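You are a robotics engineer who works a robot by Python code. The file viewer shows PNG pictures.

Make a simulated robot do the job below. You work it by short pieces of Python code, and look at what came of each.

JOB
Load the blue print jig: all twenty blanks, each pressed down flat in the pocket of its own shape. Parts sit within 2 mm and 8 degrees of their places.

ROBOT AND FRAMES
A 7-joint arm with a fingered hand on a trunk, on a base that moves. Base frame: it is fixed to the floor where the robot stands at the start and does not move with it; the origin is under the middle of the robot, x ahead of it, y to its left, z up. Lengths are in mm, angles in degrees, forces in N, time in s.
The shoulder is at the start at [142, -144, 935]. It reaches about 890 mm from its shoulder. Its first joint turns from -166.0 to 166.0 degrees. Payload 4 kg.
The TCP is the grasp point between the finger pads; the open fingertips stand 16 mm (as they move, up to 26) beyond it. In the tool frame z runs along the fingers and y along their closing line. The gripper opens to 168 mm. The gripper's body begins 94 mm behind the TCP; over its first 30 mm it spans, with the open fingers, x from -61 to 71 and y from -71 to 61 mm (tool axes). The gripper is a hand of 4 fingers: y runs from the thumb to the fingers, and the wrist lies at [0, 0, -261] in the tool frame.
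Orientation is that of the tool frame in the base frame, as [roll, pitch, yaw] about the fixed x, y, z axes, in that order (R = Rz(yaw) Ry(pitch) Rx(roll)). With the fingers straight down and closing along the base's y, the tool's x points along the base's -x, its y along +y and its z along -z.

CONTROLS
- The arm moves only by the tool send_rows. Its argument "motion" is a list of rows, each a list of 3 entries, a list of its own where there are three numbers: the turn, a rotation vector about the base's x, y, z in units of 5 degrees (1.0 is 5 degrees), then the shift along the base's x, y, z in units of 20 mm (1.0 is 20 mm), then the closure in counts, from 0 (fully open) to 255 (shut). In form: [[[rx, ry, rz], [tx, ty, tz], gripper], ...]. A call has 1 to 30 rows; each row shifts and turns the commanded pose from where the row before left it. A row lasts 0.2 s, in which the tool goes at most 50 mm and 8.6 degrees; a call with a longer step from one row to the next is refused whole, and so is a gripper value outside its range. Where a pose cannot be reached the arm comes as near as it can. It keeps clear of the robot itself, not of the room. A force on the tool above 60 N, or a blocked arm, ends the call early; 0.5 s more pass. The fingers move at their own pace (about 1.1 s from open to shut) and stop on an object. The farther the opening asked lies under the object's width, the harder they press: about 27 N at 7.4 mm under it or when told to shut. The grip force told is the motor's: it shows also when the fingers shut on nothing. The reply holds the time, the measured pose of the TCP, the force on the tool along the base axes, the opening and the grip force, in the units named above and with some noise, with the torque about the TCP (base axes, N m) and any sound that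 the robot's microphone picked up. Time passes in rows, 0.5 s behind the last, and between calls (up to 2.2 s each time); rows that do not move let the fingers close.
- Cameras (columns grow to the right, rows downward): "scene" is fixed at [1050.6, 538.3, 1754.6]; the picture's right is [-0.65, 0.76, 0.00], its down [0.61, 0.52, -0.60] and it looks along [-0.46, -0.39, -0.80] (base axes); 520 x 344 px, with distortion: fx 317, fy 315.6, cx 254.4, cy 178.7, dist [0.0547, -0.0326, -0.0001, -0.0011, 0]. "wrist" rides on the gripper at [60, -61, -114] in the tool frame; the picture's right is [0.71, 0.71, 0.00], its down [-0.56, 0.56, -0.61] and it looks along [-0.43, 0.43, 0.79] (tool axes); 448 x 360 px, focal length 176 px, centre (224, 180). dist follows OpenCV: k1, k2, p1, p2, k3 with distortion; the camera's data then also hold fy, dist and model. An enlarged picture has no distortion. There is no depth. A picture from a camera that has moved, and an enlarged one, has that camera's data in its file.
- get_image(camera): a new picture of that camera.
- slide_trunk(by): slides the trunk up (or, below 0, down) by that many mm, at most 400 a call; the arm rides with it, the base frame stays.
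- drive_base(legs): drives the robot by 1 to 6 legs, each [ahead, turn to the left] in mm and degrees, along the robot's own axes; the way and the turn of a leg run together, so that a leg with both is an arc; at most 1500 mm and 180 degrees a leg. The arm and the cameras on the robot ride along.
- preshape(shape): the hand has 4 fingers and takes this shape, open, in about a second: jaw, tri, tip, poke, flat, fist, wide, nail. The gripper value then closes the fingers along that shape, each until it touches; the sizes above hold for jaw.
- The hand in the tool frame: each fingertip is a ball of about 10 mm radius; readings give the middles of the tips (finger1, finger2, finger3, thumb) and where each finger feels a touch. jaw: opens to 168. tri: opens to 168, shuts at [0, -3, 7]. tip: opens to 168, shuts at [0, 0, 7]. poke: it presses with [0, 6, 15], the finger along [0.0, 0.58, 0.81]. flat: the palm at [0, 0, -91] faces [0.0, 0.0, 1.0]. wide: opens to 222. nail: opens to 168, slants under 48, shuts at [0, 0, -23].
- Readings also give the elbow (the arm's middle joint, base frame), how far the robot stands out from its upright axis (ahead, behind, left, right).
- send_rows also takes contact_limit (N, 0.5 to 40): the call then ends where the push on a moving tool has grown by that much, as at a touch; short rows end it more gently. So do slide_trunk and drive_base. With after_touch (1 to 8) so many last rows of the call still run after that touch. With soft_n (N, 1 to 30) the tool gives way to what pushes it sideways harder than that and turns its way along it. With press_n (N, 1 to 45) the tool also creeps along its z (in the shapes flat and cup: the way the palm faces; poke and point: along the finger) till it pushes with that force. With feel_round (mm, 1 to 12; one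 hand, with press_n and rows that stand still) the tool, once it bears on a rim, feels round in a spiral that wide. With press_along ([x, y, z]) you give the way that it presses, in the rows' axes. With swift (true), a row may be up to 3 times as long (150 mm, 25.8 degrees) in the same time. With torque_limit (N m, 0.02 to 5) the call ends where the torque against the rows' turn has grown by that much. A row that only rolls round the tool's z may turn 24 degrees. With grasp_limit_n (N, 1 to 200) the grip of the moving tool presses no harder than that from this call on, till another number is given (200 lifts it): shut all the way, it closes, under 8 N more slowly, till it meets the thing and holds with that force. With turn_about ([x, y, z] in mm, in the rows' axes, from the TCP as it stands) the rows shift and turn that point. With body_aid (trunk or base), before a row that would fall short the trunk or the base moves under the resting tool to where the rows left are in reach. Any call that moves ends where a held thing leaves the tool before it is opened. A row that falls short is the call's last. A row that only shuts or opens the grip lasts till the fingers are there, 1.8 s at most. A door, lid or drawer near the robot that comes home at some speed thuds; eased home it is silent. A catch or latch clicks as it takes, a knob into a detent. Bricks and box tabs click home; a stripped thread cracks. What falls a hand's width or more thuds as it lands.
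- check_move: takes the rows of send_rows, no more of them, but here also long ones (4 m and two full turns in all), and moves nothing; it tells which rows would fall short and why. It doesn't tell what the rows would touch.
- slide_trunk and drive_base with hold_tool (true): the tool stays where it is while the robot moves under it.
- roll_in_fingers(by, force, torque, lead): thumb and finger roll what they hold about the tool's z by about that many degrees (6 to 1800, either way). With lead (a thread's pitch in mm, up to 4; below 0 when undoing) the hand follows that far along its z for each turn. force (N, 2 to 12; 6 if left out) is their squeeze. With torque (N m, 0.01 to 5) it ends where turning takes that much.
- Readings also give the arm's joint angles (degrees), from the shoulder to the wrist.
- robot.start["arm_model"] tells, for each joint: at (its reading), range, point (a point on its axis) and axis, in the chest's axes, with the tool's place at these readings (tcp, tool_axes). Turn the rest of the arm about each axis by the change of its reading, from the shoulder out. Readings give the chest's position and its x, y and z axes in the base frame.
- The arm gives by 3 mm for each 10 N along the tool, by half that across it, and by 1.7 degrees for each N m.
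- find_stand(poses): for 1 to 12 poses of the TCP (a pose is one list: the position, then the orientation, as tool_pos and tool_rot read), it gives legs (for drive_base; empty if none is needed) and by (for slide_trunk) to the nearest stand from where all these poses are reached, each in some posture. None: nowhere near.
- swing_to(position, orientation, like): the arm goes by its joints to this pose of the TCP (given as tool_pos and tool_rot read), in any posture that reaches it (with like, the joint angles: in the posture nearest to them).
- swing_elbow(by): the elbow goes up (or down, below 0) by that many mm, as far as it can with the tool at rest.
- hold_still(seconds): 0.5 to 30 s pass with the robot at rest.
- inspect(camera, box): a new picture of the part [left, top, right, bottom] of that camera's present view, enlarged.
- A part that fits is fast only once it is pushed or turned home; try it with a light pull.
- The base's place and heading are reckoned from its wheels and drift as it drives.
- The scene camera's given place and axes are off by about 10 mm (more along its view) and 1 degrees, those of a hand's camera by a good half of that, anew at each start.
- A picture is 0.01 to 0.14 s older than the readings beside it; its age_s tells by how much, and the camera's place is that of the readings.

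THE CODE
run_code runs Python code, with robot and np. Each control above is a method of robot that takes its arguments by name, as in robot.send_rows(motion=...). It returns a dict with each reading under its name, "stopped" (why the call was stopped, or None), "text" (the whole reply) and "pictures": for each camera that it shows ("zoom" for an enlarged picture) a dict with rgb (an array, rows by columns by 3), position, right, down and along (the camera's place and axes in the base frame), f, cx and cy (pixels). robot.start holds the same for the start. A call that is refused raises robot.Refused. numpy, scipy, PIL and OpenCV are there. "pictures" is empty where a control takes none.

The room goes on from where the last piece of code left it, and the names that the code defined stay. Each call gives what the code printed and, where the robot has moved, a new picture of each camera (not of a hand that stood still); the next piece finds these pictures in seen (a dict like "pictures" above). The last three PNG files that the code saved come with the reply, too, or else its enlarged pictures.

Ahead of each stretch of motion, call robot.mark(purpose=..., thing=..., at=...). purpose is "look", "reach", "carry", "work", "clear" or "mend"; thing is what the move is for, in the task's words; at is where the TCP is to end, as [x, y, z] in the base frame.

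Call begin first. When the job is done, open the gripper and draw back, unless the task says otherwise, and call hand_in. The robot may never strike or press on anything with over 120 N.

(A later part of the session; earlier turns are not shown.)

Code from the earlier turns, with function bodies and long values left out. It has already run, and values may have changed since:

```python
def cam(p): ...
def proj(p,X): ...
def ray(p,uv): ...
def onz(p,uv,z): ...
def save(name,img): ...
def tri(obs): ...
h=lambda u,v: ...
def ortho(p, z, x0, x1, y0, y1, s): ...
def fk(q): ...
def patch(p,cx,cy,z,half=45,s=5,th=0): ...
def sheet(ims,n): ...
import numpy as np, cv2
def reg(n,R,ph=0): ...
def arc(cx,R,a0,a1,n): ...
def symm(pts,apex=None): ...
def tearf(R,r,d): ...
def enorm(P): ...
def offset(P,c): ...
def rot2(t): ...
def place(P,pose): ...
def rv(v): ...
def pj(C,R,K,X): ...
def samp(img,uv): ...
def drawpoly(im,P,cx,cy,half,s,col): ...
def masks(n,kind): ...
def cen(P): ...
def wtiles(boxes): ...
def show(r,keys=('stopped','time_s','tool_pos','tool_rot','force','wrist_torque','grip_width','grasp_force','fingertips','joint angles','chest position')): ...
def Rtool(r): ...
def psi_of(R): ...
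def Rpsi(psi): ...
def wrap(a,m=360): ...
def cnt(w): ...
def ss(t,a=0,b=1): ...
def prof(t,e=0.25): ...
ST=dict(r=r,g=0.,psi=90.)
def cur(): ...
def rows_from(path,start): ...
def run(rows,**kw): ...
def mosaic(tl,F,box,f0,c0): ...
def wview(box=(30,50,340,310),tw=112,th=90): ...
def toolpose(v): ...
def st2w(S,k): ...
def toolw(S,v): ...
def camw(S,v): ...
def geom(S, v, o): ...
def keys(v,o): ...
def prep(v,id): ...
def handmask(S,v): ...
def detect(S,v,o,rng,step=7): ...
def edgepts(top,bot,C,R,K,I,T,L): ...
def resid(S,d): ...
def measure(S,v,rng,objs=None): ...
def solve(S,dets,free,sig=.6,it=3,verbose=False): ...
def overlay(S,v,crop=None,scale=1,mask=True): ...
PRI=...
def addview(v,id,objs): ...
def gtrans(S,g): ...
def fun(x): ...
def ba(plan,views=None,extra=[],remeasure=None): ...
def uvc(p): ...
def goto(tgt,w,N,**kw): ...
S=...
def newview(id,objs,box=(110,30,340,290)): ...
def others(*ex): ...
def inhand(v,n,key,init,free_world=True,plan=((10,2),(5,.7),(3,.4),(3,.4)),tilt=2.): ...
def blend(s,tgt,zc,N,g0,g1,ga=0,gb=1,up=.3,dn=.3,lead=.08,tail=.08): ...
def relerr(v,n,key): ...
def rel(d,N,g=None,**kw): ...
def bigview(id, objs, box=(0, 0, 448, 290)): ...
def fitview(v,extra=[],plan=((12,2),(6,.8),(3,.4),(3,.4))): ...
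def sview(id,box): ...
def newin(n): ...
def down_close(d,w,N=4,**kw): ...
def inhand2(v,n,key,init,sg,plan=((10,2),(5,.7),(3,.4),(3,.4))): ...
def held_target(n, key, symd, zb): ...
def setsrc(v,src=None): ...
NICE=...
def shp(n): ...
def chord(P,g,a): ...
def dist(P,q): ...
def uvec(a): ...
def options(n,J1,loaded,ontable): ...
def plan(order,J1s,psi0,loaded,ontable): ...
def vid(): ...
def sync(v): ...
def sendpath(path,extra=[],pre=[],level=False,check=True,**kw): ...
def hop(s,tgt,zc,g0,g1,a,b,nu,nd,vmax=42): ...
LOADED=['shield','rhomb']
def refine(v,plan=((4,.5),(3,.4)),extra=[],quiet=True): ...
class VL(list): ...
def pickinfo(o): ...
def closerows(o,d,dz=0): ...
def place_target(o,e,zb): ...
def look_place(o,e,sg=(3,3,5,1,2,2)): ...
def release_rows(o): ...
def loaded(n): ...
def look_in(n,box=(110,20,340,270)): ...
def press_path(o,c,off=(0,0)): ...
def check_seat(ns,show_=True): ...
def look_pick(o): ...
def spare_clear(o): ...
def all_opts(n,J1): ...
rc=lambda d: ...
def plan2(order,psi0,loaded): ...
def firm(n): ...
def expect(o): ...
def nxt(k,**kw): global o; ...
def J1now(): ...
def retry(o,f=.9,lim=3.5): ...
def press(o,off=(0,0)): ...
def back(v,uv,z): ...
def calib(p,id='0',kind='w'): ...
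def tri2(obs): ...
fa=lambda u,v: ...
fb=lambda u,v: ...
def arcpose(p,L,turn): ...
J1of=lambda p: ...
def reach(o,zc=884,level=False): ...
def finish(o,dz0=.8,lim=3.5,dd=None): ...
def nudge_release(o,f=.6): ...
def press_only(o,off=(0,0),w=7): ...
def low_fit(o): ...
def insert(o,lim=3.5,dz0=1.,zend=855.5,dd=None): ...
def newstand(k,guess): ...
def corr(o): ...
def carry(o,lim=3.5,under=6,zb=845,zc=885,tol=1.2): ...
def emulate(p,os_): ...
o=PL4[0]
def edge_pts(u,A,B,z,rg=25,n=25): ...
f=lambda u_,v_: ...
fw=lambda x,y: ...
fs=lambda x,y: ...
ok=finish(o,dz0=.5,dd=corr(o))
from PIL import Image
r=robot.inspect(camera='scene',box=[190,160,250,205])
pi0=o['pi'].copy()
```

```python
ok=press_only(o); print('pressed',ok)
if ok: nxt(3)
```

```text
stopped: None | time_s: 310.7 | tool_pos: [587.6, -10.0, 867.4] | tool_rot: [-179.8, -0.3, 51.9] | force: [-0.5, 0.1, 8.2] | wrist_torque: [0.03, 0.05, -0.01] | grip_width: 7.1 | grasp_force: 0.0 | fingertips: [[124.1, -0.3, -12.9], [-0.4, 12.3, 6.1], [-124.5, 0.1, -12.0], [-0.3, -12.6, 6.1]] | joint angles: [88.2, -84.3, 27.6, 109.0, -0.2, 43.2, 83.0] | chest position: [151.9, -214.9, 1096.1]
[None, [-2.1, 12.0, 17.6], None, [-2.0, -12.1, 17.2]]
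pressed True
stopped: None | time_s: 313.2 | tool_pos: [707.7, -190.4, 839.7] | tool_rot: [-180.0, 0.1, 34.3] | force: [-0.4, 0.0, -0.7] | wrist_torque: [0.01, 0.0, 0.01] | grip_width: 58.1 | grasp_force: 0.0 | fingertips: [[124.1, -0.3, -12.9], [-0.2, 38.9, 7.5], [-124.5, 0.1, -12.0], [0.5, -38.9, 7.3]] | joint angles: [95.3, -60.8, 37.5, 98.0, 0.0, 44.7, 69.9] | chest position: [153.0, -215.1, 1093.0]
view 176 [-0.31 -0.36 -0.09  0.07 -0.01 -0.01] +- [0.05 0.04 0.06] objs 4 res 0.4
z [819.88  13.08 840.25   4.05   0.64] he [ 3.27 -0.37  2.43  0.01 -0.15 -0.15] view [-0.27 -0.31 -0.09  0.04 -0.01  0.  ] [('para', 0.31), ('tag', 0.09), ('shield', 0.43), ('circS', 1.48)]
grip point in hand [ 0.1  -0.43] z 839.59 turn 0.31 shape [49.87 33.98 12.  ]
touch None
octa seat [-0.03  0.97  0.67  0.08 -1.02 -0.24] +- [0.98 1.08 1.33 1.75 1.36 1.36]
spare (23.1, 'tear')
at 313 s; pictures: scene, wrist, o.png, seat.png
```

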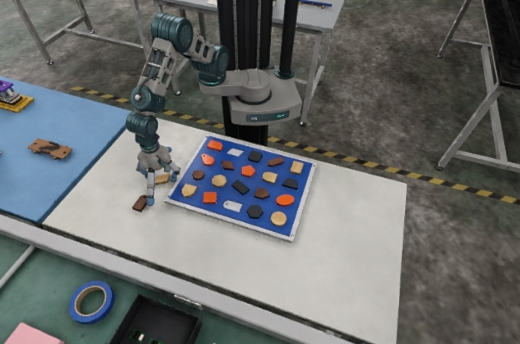

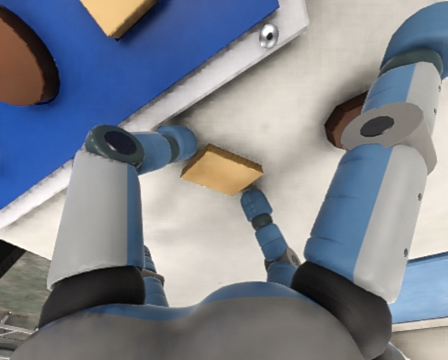

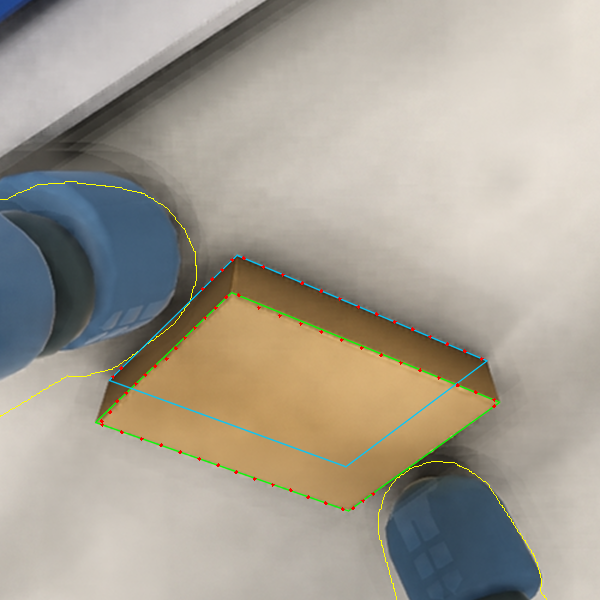

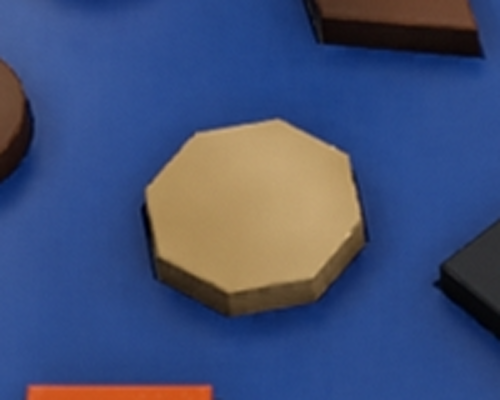

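```python
carry(o,3.4)
```

```text
grip point in hand [ 0.1  -0.43] z 839.59 turn 0.31 shape [49.87 33.98 12.  ]
stopped: None | time_s: 317.8 | tool_pos: [435.5, -64.6, 863.3] | tool_rot: [-179.9, -0.1, -0.3] | force: [-0.5, 0.2, -1.1] | wrist_torque: [-0.02, -0.04, -0.01] | grip_width: 44.0 | grasp_force: 3.6 | fingertips: [[110.3, -0.7, -2.4], [0.2, 31.2, 6.9], [-110.1, 0.9, -2.5], [-0.3, -30.6, 6.9]] | joint angles: [99.5, -110.3, 11.5, 135.8, 0.1, 32.6, 149.8] | chest position: [152.1, -215.1, 1096.8]
expected [  0.1   -0.43 109.72  -6.63   0.     0.  ]
h178 [ -0.04  -0.43 109.7   -7.2    0.64  -0.56] +- [0.15 0.26 0.6  0.3  0.87 0.56] n 49 res 0.15 | view [ 0.36  0.23 -0.1 ] +- [0.04 0.05 0.06] 6 0.58
off pocket [-0.72 -0.24] 0.08 underside 842.93 843.49 touch [None, [-0.2, 22.9, 6.8], None, [0.2, -23.9, 7.1]]
z [819.91  13.07 840.28   4.04   0.64] he [ 3.28 -0.38  2.39  0.   -0.15 -0.15] view [ 0.33  0.1  -0.17 -0.    0.   -0.  ] [('para', 0.13), ('rhomb', 0.17), ('csq', 0.73), ('pent', 0.25), ('stad', 1.16), ('chamf', 0.14), ('para', 0.16)]
refined [ -0.07  -0.46 109.71  -7.16   0.65  -0.57] off [-0.68 -0.32] 0.1 842.89 843.42
at 318 s; pictures: scene, wrist, o.png
```

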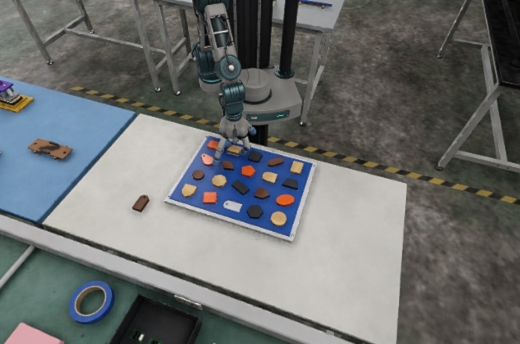

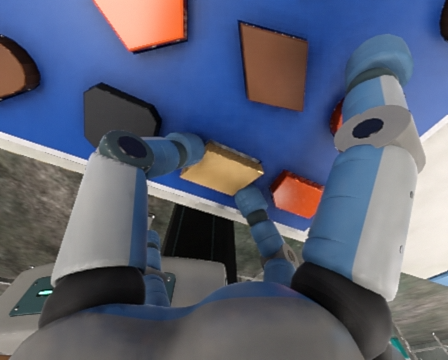

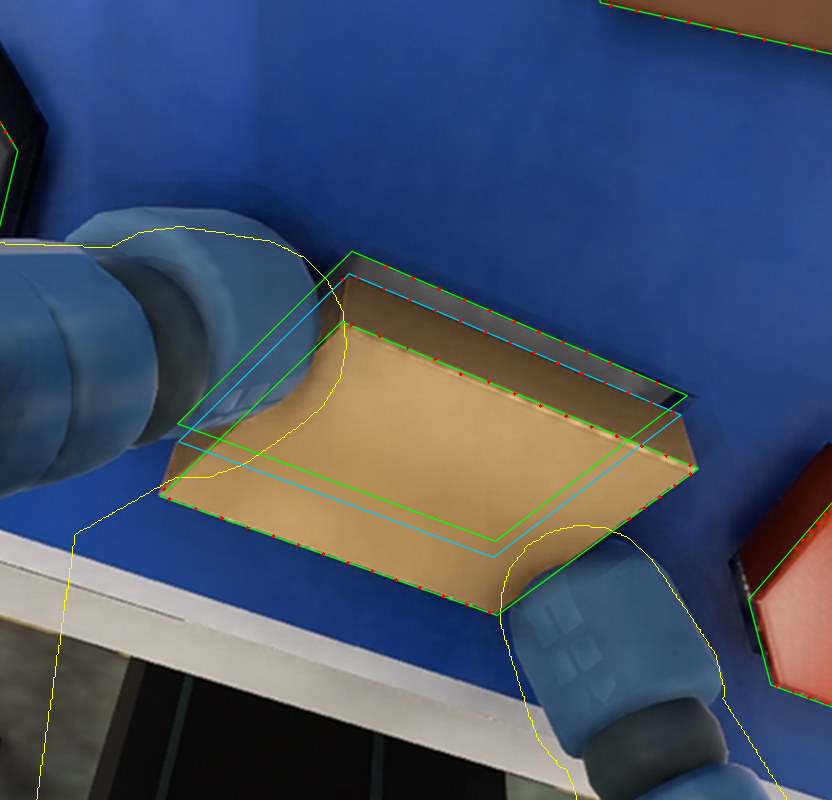

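```python
r=robot.inspect(camera='wrist',box=[190,128,275,196])
Image.fromarray(r['pictures']['zoom']['rgb']).resize((896,717),Image.LANCZOS).save('a.png')
print(corr(o))
```

```text
[0.32 0.15]
at 318 s; pictures: a.png
```

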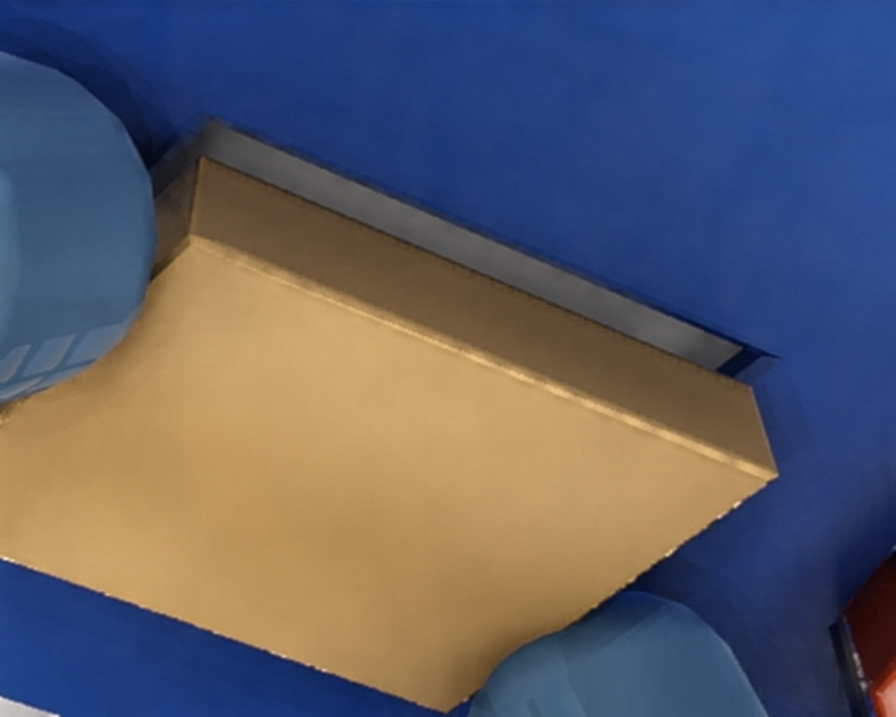

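```python
ok=finish(o,dz0=.3,dd=np.array([.5,.27]))
if ok: nxt(4)
```

```text
correction [0.5  0.27] -0.1
stopped: stopped in row 7: the force on the tool changed by as much as was asked; the commanded pose now lies on the row's line, as far along as the tool got | time_s: 319.8 | tool_pos: [436.5, -63.7, 858.6] | tool_rot: [-179.9, -0.1, -0.3] | force: [-0.5, 0.1, 0.5] | wrist_torque: [-0.03, 0.04, -0.03] | grip_width: 43.6 | grasp_force: 2.9 | fingertips: [[110.3, -0.7, -2.4], [0.2, 31.2, 6.9], [-110.1, 0.9, -2.5], [-0.3, -30.6, 6.9]] | joint angles: [99.2, -109.9, 12.5, 135.8, 0.1, 31.6, 149.6] | chest position: [152.2, -215.0, 1096.8]
[None, [0.2, 25.7, 9.5], None, [0.2, -24.1, 6.8]]
h179 [  0.08   0.15 110.19  -7.09   0.16  -0.74] +- [0.21 0.29 0.94 0.29 1.08 0.74] n 35 res 0.15 | view [-0.01 -0.52  0.02] +- [0.03 0.04 0.05] 5 0.28
TCP z 858.6 off pocket [ 0.31 -0.36] 0.64 underside 838.14 838.73
moved [1.18 0.48]
stopped: None | time_s: 324.1 | tool_pos: [435.0, -62.0, 867.6] | tool_rot: [-179.8, -0.1, -0.3] | force: [0.3, -0.7, 9.7] | wrist_torque: [0.01, 0.0, 0.0] | grip_width: 6.9 | grasp_force: 0.1 | fingertips: [[124.2, 0.1, -13.1], [0.0, 12.7, 6.1], [-124.1, 0.0, -12.6], [0.1, -13.5, 6.8]] | joint angles: [98.9, -109.9, 10.7, 135.8, 0.0, 33.3, 149.9] | chest position: [151.9, -215.2, 1097.0]
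[None, [-1.2, 12.4, 16.7], None, [-0.9, -12.9, 18.2]]
pressed True
stopped: None | time_s: 327.8 | tool_pos: [824.9, -162.5, 840.0] | tool_rot: [-180.0, 0.0, 18.7] | force: [-0.1, -0.3, -0.1] | wrist_torque: [-0.02, -0.01, -0.02] | grip_width: 44.9 | grasp_force: 0.1 | fingertips: [[124.2, 0.1, -13.1], [0.8, 31.9, 7.4], [-124.1, 0.0, -12.6], [0.1, -31.9, 6.9]] | joint angles: [80.1, -42.5, 55.0, 65.7, 0.0, 59.2, 82.3] | chest position: [152.7, -215.3, 1094.8]
view 180 [-0.69  0.83  0.37  0.01 -0.02 -0.01] +- [0.05 0.08 0.1 ] objs 2 res 0.14
z [819.91  13.08 840.27   4.04   0.64] he [ 3.26 -0.39  2.38  0.   -0.15 -0.15] view [-0.59  0.7   0.29  0.01 -0.02 -0.  ] [('tag', 0.08), ('shield', 0.97)]
grip point in hand [0.83 0.46] z 840.29 turn 0.53 shape [33.88 51.98 13.94 61.97]
touch None
para seat [-0.12  0.51 -0.08  0.07 -0.37  0.77] +- [1.2  1.18 1.39 1.68 1.43 1.59]
spare (-0.7, 'square')
at 328 s; pictures: scene, wrist, o.png, seat.png
```

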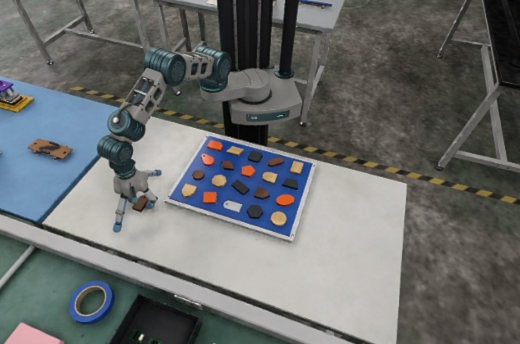

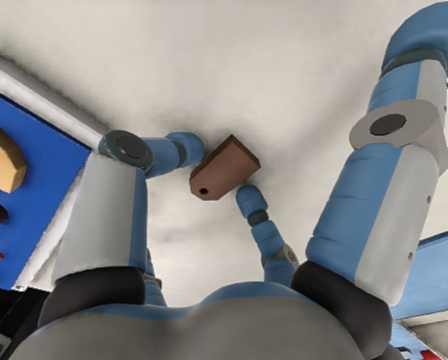

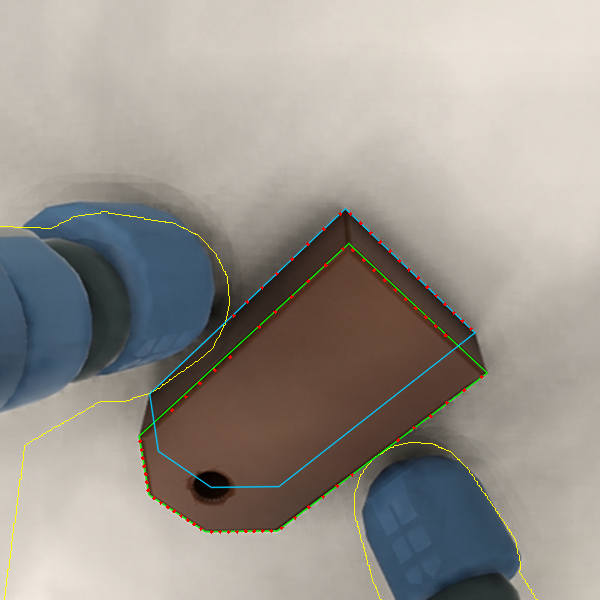

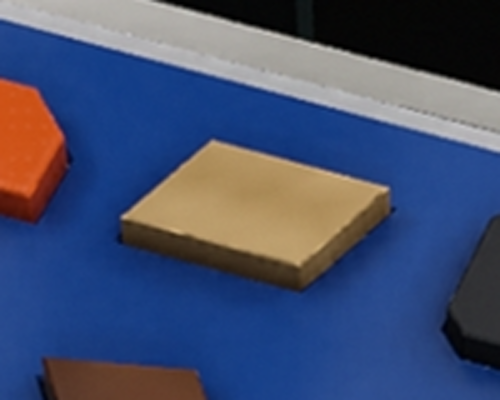

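```python
carry(o,3.2,zb=846.5)
```

```text
grip point in hand [0.83 0.46] z 840.29 turn 0.53 shape [33.88 51.98 13.94 61.97]
stopped: None | time_s: 333.4 | tool_pos: [633.8, 99.6, 865.4] | tool_rot: [179.9, -0.2, 109.2] | force: [0.1, 0.3, 0.3] | wrist_torque: [0.01, -0.01, 0.0] | grip_width: 31.2 | grasp_force: 3.4 | fingertips: [[110.3, 0.3, -1.9], [0.5, 24.8, 6.4], [-116.4, 0.6, -5.7], [0.7, -25.3, 7.3]] | joint angles: [76.5, -77.6, 42.1, 84.4, -0.1, 53.4, 30.4] | chest position: [152.4, -214.7, 1096.1]
expected [ 0.83 -0.16  0.53 -6.92  0.    0.  ]
h182 [-0.19 -0.18  0.74 -7.25 -0.08 -0.24] +- [0.11 0.16 0.27 0.27 0.61 0.34] n 62 res 0.1 | view [-0.5  -0.25 -0.36] +- [0.02 0.04 0.05] 9 0.44
off pocket [-2.07  2.21] 0.53 underside 844.71 844.78 touch [None, [0.2, 16.4, 5.7], None, [0.4, -17.3, 6.8]]
z [819.93  13.07 840.29   4.04   0.63] he [ 3.25 -0.4   2.35 -0.   -0.15 -0.16] view [-0.45 -0.12 -0.37  0.05  0.03 -0.04] [('rhomb', 0.72), ('square', 0.14), ('pent', 0.5), ('circS', 0.53), ('rectL', 0.18), ('hexa', 0.1), ('house', 0.66), ('circL', 0.43), ('octa', 0.26), ('tag', 0.11)]
refined [-0.2  -0.19  0.73 -7.23 -0.07 -0.24] off [-2.07  2.3 ] 0.54 844.72 844.8
at 333 s; pictures: scene, wrist, o.png
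```

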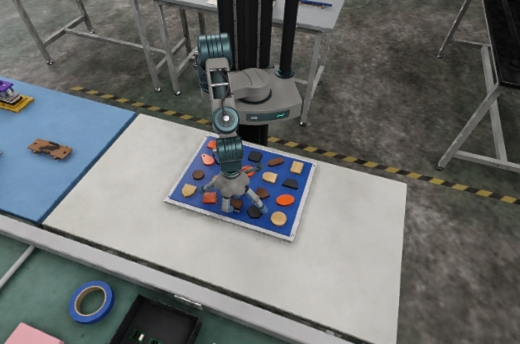

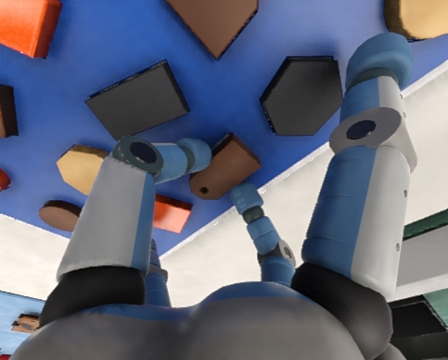

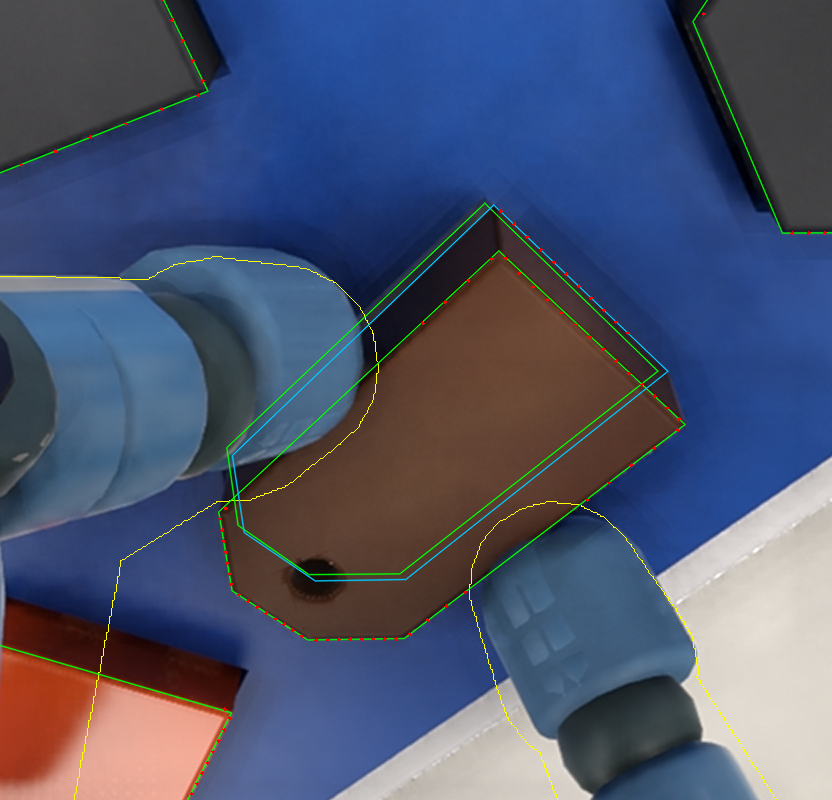

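```python
print('cmd',ST['cmd'],'pk',S['pk_tag'],'pri',PRI.get('pk_tag'),'gq',o['gq'],o['p2'])
print(relerr(o['vh'],'tag',o['key']))
print({k:(v if np.size(v)<10 else '...') for k,v in ST.items() if k!='r'})
r=robot.inspect(camera='wrist',box=[185,120,275,205])
Image.fromarray(r['pictures']['zoom']['rgb']).resize((896,846),Image.LANCZOS).save('a.png')
r=robot.inspect(camera='scene',box=[205,185,265,225])
Image.fromarray(r['pictures']['zoom']['rgb']).resize((1040,693),Image.LANCZOS).save('b.png')
```

```text
cmd [637.21 113.7  865.06  20.43] pk [639.01 111.53 -69.37] pri (array([640.03,  99.53, -69.88]), array([100., 100., 100.])) gq [639.   111.53] 20.613499511033133
(array([636.94, 113.83, -68.83]), array([844.77, 844.8 , 844.79, 844.77, 844.75, 844.72]))
{'g': 212.71430488143648, 'psi': np.float64(19.20868549442116), 'stand': 3, 'cmd': array([637.21, 113.7 , 865.06,  20.43]), 'R': array([[-0.35,  0.94, -0.  ],
       [ 0.94,  0.35,  0.  ],
       [ 0.  , -0.  , -1.  ]])}
at 333 s; pictures: a.png, b.png
```

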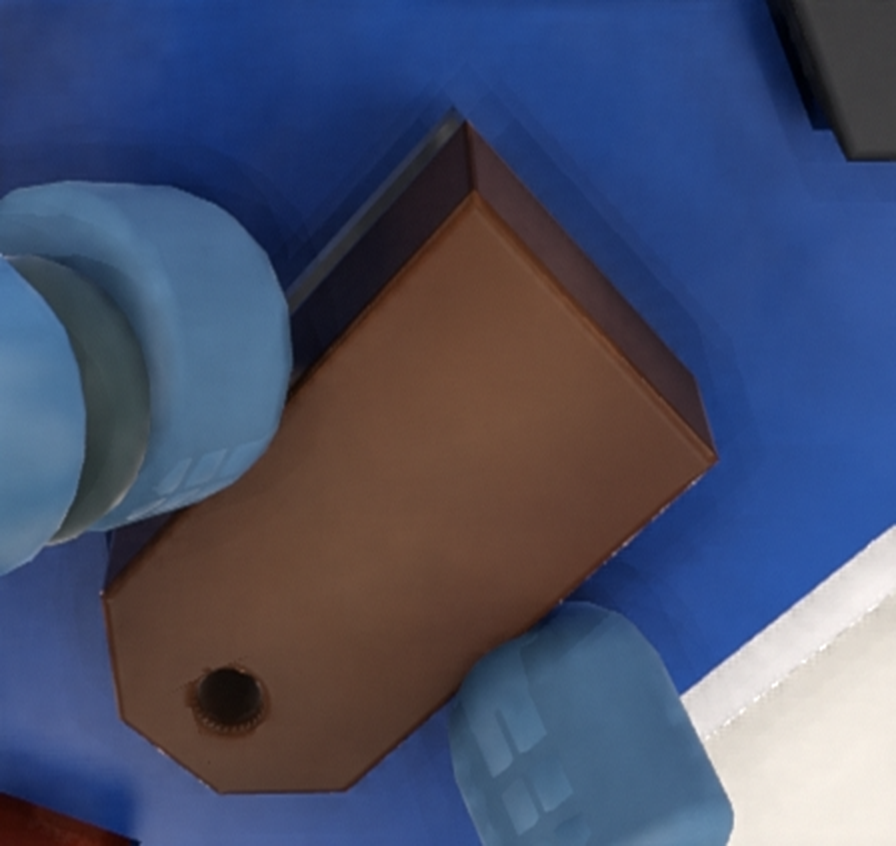

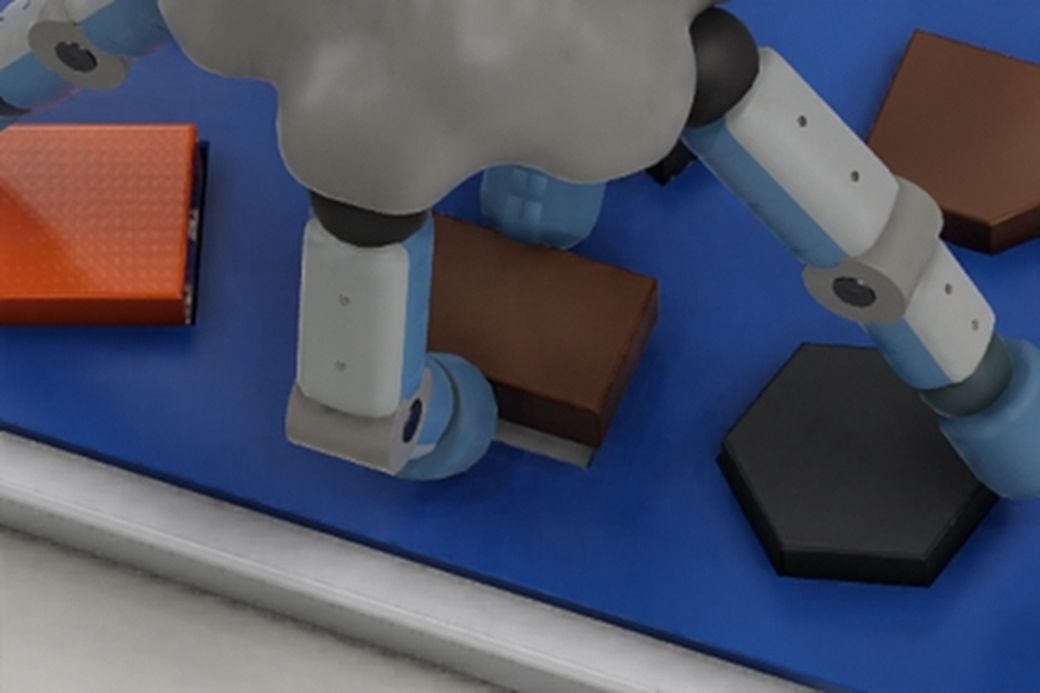

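```python
n='tag'; c=ST['cmd'].copy(); p,_=relerr(o['vh'],n,o['key']); pk=S['pk_tag']
d=(pk[:2]-p[:2])*.87; dth=wrap(pk[2]-p[2]); g=ST['g']
robot.mark(purpose='carry',thing=NICE[n],at=[float(pk[0]),float(pk[1]),858.5])
r=sendpath(np.array([[*(c[:2]+d*.6),c[2]-.2,c[3]+dth*.6,g],[*(c[:2]+d),c[2]-.5,c[3]+dth,g]]))
e0=S[o['key']].copy()
v=look_place(o,e0); refine(v); sync(v); p,z=relerr(v,n,o['key']); print('refined',S[o['key']],'off',p[:2]-pk[:2],wrap(p[2]-S['pk_'+n][2]).round(2),z.min().round(2),z.max().round(2))
r=robot.inspect(camera='wrist',box=[185,120,275,205])
Image.fromarray(r['pictures']['zoom']['rgb']).resize((896,846),Image.LANCZOS).save('a.png')
```

```text
stopped: None | time_s: 334.0 | tool_pos: [635.5, 95.7, 864.7] | tool_rot: [179.9, -0.1, 108.9] | force: [-1.0, -0.9, -0.2] | wrist_torque: [0.02, 0.02, -0.03] | grip_width: 31.2 | grasp_force: 3.0 | fingertips: [[110.3, 0.3, -1.9], [0.5, 24.8, 6.4], [-116.4, 0.6, -5.7], [0.7, -25.3, 7.3]] | joint angles: [76.7, -77.3, 42.1, 84.4, -0.1, 53.4, 30.4] | chest position: [152.4, -214.6, 1096.1]
h183 [-0.19 -0.17  0.67 -7.28 -0.12 -0.35] +- [0.11 0.16 0.27 0.27 0.59 0.34] n 63 res 0.1 | view [-0.27  0.59  0.74] +- [0.03 0.03 0.05] 10 0.29
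off pocket [ 0.39 -0.51] 0.1 underside 844.38 844.58 touch [None, [0.6, 16.4, 5.6], None, [0.4, -16.7, 7.8]]
z [819.94  13.07 840.31   4.04   0.63] he [ 3.25 -0.4   2.33 -0.   -0.15 -0.15] view [-0.2   0.52  0.62  0.07  0.02  0.11] [('tag', 0.1), ('rhomb', 0.4), ('square', 0.1), ('pent', 0.47), ('circS', 0.6), ('rectL', 0.3), ('hexa', 0.17), ('house', 0.33), ('circL', 0.46), ('octa', 0.22), ('tag', 0.09)]
refined [-0.2  -0.17  0.67 -7.26 -0.12 -0.36] off [ 0.37 -0.5 ] 0.09 844.4 844.61
at 334 s; pictures: scene, wrist, o.png, a.png
```

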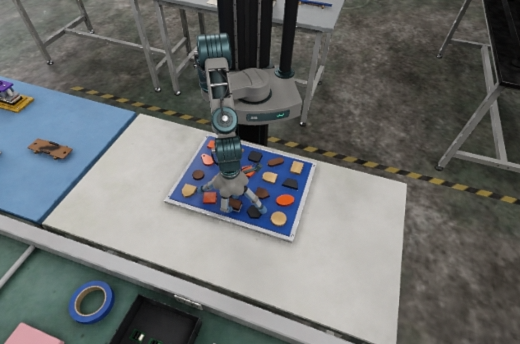

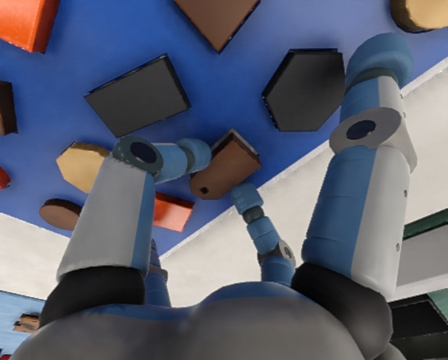

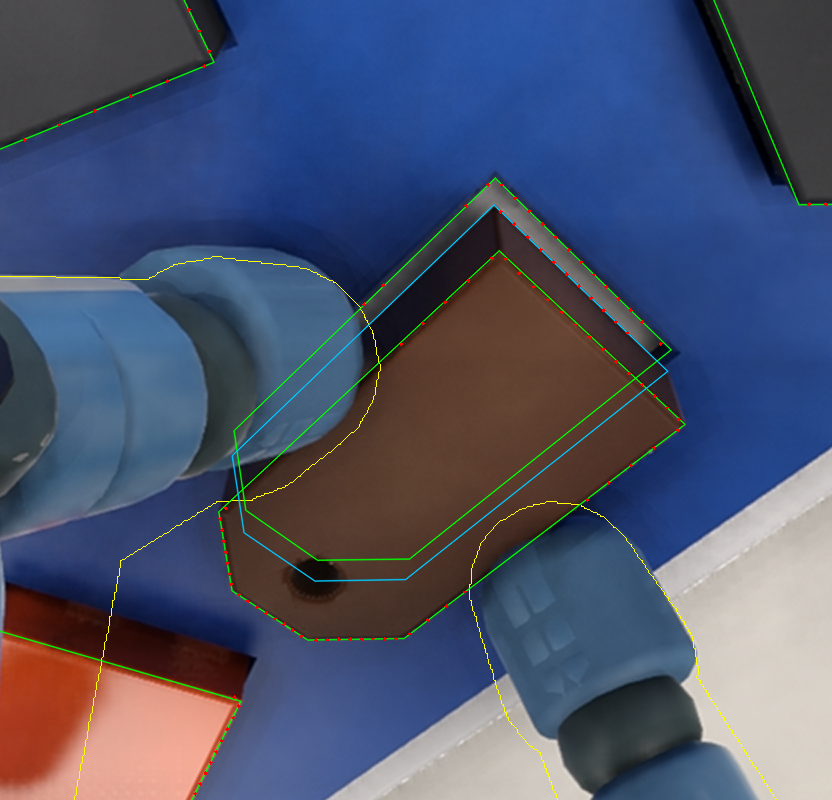

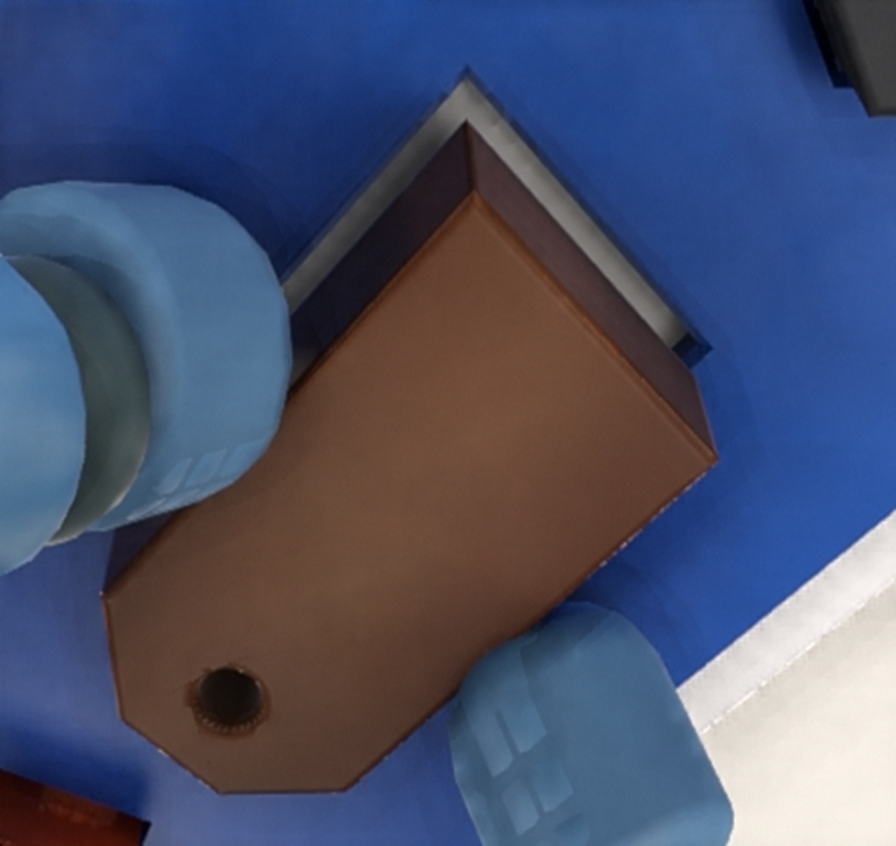

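```python
ok=finish(o,dz0=.3,dd=np.array([-.3,.3]))
```

```text
correction [-0.3  0.3] -0.09
stopped: stopped in row 8: the force on the tool changed by as much as was asked; the commanded pose now lies on the row's line, as far along as the tool got | time_s: 336.2 | tool_pos: [635.4, 96.4, 858.5] | tool_rot: [179.9, -0.2, 108.2] | force: [0.4, 0.1, 1.4] | wrist_torque: [-0.02, 0.02, 0.02] | grip_width: 31.5 | grasp_force: 3.4 | fingertips: [[110.3, 0.3, -1.9], [-0.3, 24.4, 5.5], [-116.4, 0.6, -5.7], [0.7, -25.3, 7.3]] | joint angles: [76.5, -77.0, 42.8, 84.6, -0.1, 52.5, 31.0] | chest position: [152.4, -214.7, 1096.1]
[None, [0.0, 16.8, 6.3], None, [-0.3, -19.0, 8.9]]
h184 [-0.09 -0.57  0.73 -7.25 -0.26 -0.33] +- [0.18 0.16 0.28 0.25 0.58 0.33] n 51 res 0.12 | view [-0.21  0.32  0.28] +- [0.02 0.03 0.05] 8 0.24
TCP z 858.55 off pocket [ 0.11 -0.36] -0.36 underside 838.08 838.36
moved [0.12 0.39]
stopped: None | time_s: 340.2 | tool_pos: [634.3, 96.8, 867.2] | tool_rot: [179.8, -0.3, 108.2] | force: [0.7, -0.3, 4.1] | wrist_torque: [-0.02, -0.01, 0.0] | grip_width: 7.1 | grasp_force: 0.1 | fingertips: [[123.7, -0.2, -13.7], [-0.3, 10.9, 5.9], [-123.5, -0.1, -13.0], [0.5, -10.4, 6.0]] | joint angles: [76.2, -76.8, 41.6, 85.0, -0.1, 53.3, 31.0] | chest position: [152.1, -215.0, 1096.2]
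[None, [-1.7, 11.4, 16.8], None, [-1.1, -11.2, 17.5]]
pressed True
at 340 s; pictures: scene, wrist, o.png
```

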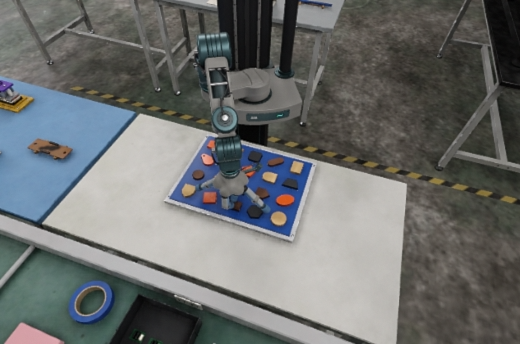

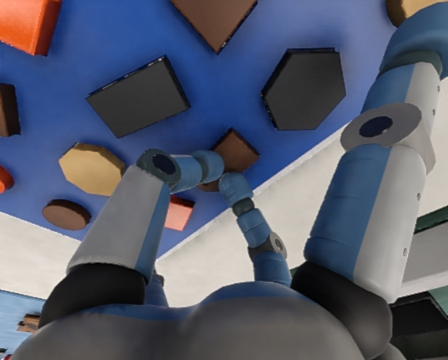

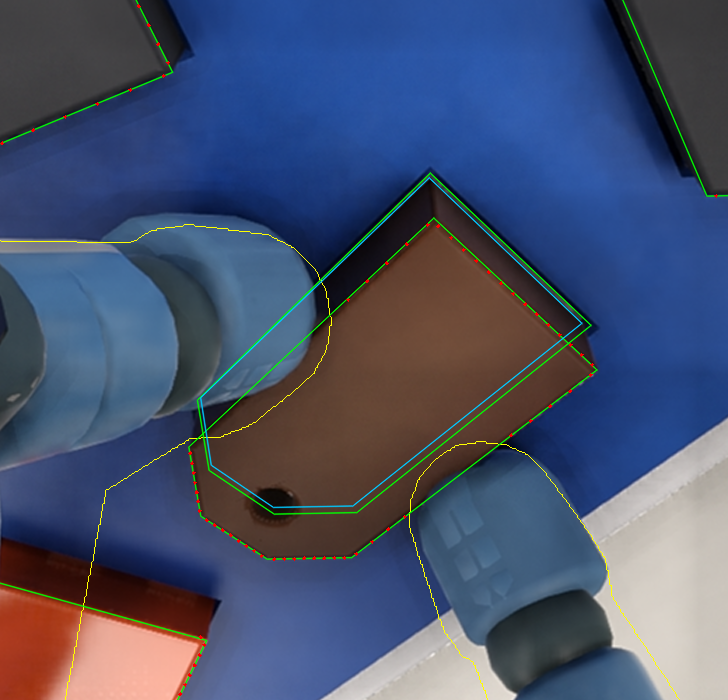

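```python
c=ST['cmd'].copy(); g=cnt(7)
end=np.array([600,-230,1030.])
robot.mark(purpose='clear',thing='blue print jig',at=[float(x) for x in end])
# smooth cubic curve: straight up first, then aside
P=np.array([c[:3],[c[0],c[1],985],[620,-40,1030],end])
ts=np.linspace(0,1,400); B=sum(w[:,None]*p for w,p in zip(((1-ts)**3,3*ts*(1-ts)**2,3*ts**2*(1-ts),ts**3),P))
sl=np.r_[0,np.cumsum(np.linalg.norm(np.diff(B,axis=0),axis=1))]; N=14
u=np.arange(1,N+1)/N; s=(1-np.cos(np.pi*u))/2*.6+u*.4
path=[]
for k in s:
    q=[np.interp(k*sl[-1],sl,B[:,i]) for i in range(3)]
    path.append([*q,c[3],g if q[2]<893 else 0])
path=np.array(path); print(path.round(0), np.linalg.norm(np.diff(path[:,:3],axis=0),axis=1).max())
r=sendpath(path)
```

```text
[[ 639.  110.  880.   20.  244.]
 [ 639.  106.  901.   20.    0.]
 [ 637.   95.  925.   20.    0.]
 [ 635.   76.  951.   20.    0.]
 [ 631.   48.  973.   20.    0.]
 [ 627.   14.  991.   20.    0.]
 [ 623.  -23. 1005.   20.    0.]
 [ 619.  -62. 1015.   20.    0.]
 [ 614. -100. 1022.   20.    0.]
 [ 610. -135. 1026.   20.    0.]
 [ 607. -167. 1028.   20.    0.]
 [ 604. -194. 1029.   20.    0.]
 [ 602. -215. 1030.   20.    0.]
 [ 600. -230. 1030.   20.    0.]] 40.095125960223456
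stopped: None | time_s: 343.6 | tool_pos: [588.9, -242.6, 1029.1] | tool_rot: [180.0, -0.2, 108.4] | force: [0.3, -0.7, -0.5] | wrist_torque: [0.05, 0.04, -0.01] | grip_width: 167.1 | grasp_force: 0.0 | fingertips: [[123.7, -0.2, -13.7], [-0.2, 93.2, 7.1], [-123.5, -0.1, -13.0], [-0.1, -92.9, 7.0]] | joint angles: [112.7, -77.1, 3.3, 106.9, -0.6, 69.7, -4.8] | chest position: [152.5, -214.6, 1095.6]
at 344 s; pictures: scene, wrist
```

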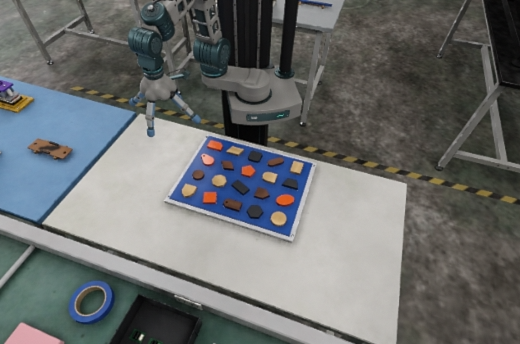

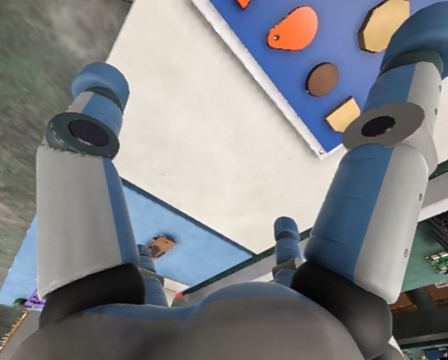

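```python
names=list(dict.fromkeys(LOADED)); print(len(names),names)
check_seat(names[:12]); import shutil; shutil.copy('seat.png','s1.png')
check_seat(names[12:]); shutil.copy('seat.png','s2.png')
r=robot.inspect(camera='scene',box=[158,128,324,244])
Image.fromarray(r['pictures']['zoom']['rgb']).resize((1245,870),Image.LANCZOS).save('all.png')
```

```text
20 ['shield', 'rhomb', 'tear', 'arch', 'csq', 'square', 'rectS', 'pent', 'oval', 'circS', 'stad', 'trap', 'rectL', 'hexa', 'house', 'circL', 'chamf', 'octa', 'para', 'tag']
shield seat [ 0.32 -0.18 -0.1   0.01 -0.01  0.01] +- [0.17 0.2  0.6  0.1  0.15 0.15]
rhomb seat [-0.27  0.45  0.11  0.   -0.    0.  ] +- [0.2  0.31 0.66 0.1  0.15 0.15]
tear seat [ 0.13  0.24  0.18  0.   -0.01  0.01] +- [0.22 0.24 0.65 0.1  0.15 0.15]
arch seat [ 0.56  0.43  0.32 -0.01  0.    0.01] +- [0.26 0.23 0.91 0.1  0.15 0.15]
csq seat [ 0.68  0.21 -0.12 -0.01  0.01 -0.  ] +- [0.23 0.22 0.83 0.1  0.15 0.15]
square seat [ 0.84  0.18  0.04 -0.   -0.    0.01] +- [0.18 0.18 0.52 0.1  0.15 0.15]
rectS seat [-0.22 -0.65 -0.23  0.   -0.    0.01] +- [0.24 0.19 0.54 0.1  0.15 0.15]
pent seat [ 0.6   0.05 -0.16 -0.    0.    0.01] +- [0.2  0.22 0.72 0.1  0.15 0.15]
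oval seat [-0.03 -0.13  0.5   0.    0.    0.02] +- [0.2  0.17 0.87 0.1  0.15 0.15]
circS seat [-0.28  0.35 -0.    0.    0.    0.  ] +- [0.19 0.2  0.01 0.1  0.15 0.15]
stad seat [ 0.05  0.36  0.05 -0.   -0.    0.01] +- [0.24 0.19 0.63 0.1  0.15 0.15]
trap seat [-0.19 -0.16  0.27  0.    0.   -0.01] +- [0.2  0.18 0.56 0.1  0.15 0.15]
rectL seat [ 0.53  0.52 -0.12 -0.01  0.   -0.  ] +- [0.16 0.22 0.43 0.1  0.15 0.15]
hexa seat [ 0.59 -0.04 -0.09 -0.   -0.   -0.  ] +- [0.18 0.17 0.72 0.1  0.15 0.15]
house seat [ 0.32 -0.41  0.04  0.   -0.    0.  ] +- [0.17 0.18 0.54 0.1  0.15 0.15]
circL seat [-0.21  0.15 -0.    0.   -0.    0.01] +- [0.18 0.17 0.01 0.1  0.15 0.15]
chamf seat [ 0.35 -0.1   0.05 -0.   -0.01 -0.  ] +- [0.21 0.24 0.65 0.1  0.15 0.15]
octa seat [-0.03  0.69  0.11 -0.   -0.01 -0.  ] +- [0.22 0.22 1.01 0.1  0.15 0.15]
para seat [-0.3   0.42  0.02  0.   -0.01  0.01] +- [0.27 0.26 0.63 0.1  0.15 0.15]
tag seat [-0.23  0.32 -0.01 -0.02  0.26  0.11] +- [0.88 1.03 1.43 1.82 2.05 1.65]
at 344 s; pictures: seat.png, s2.png, all.png
```

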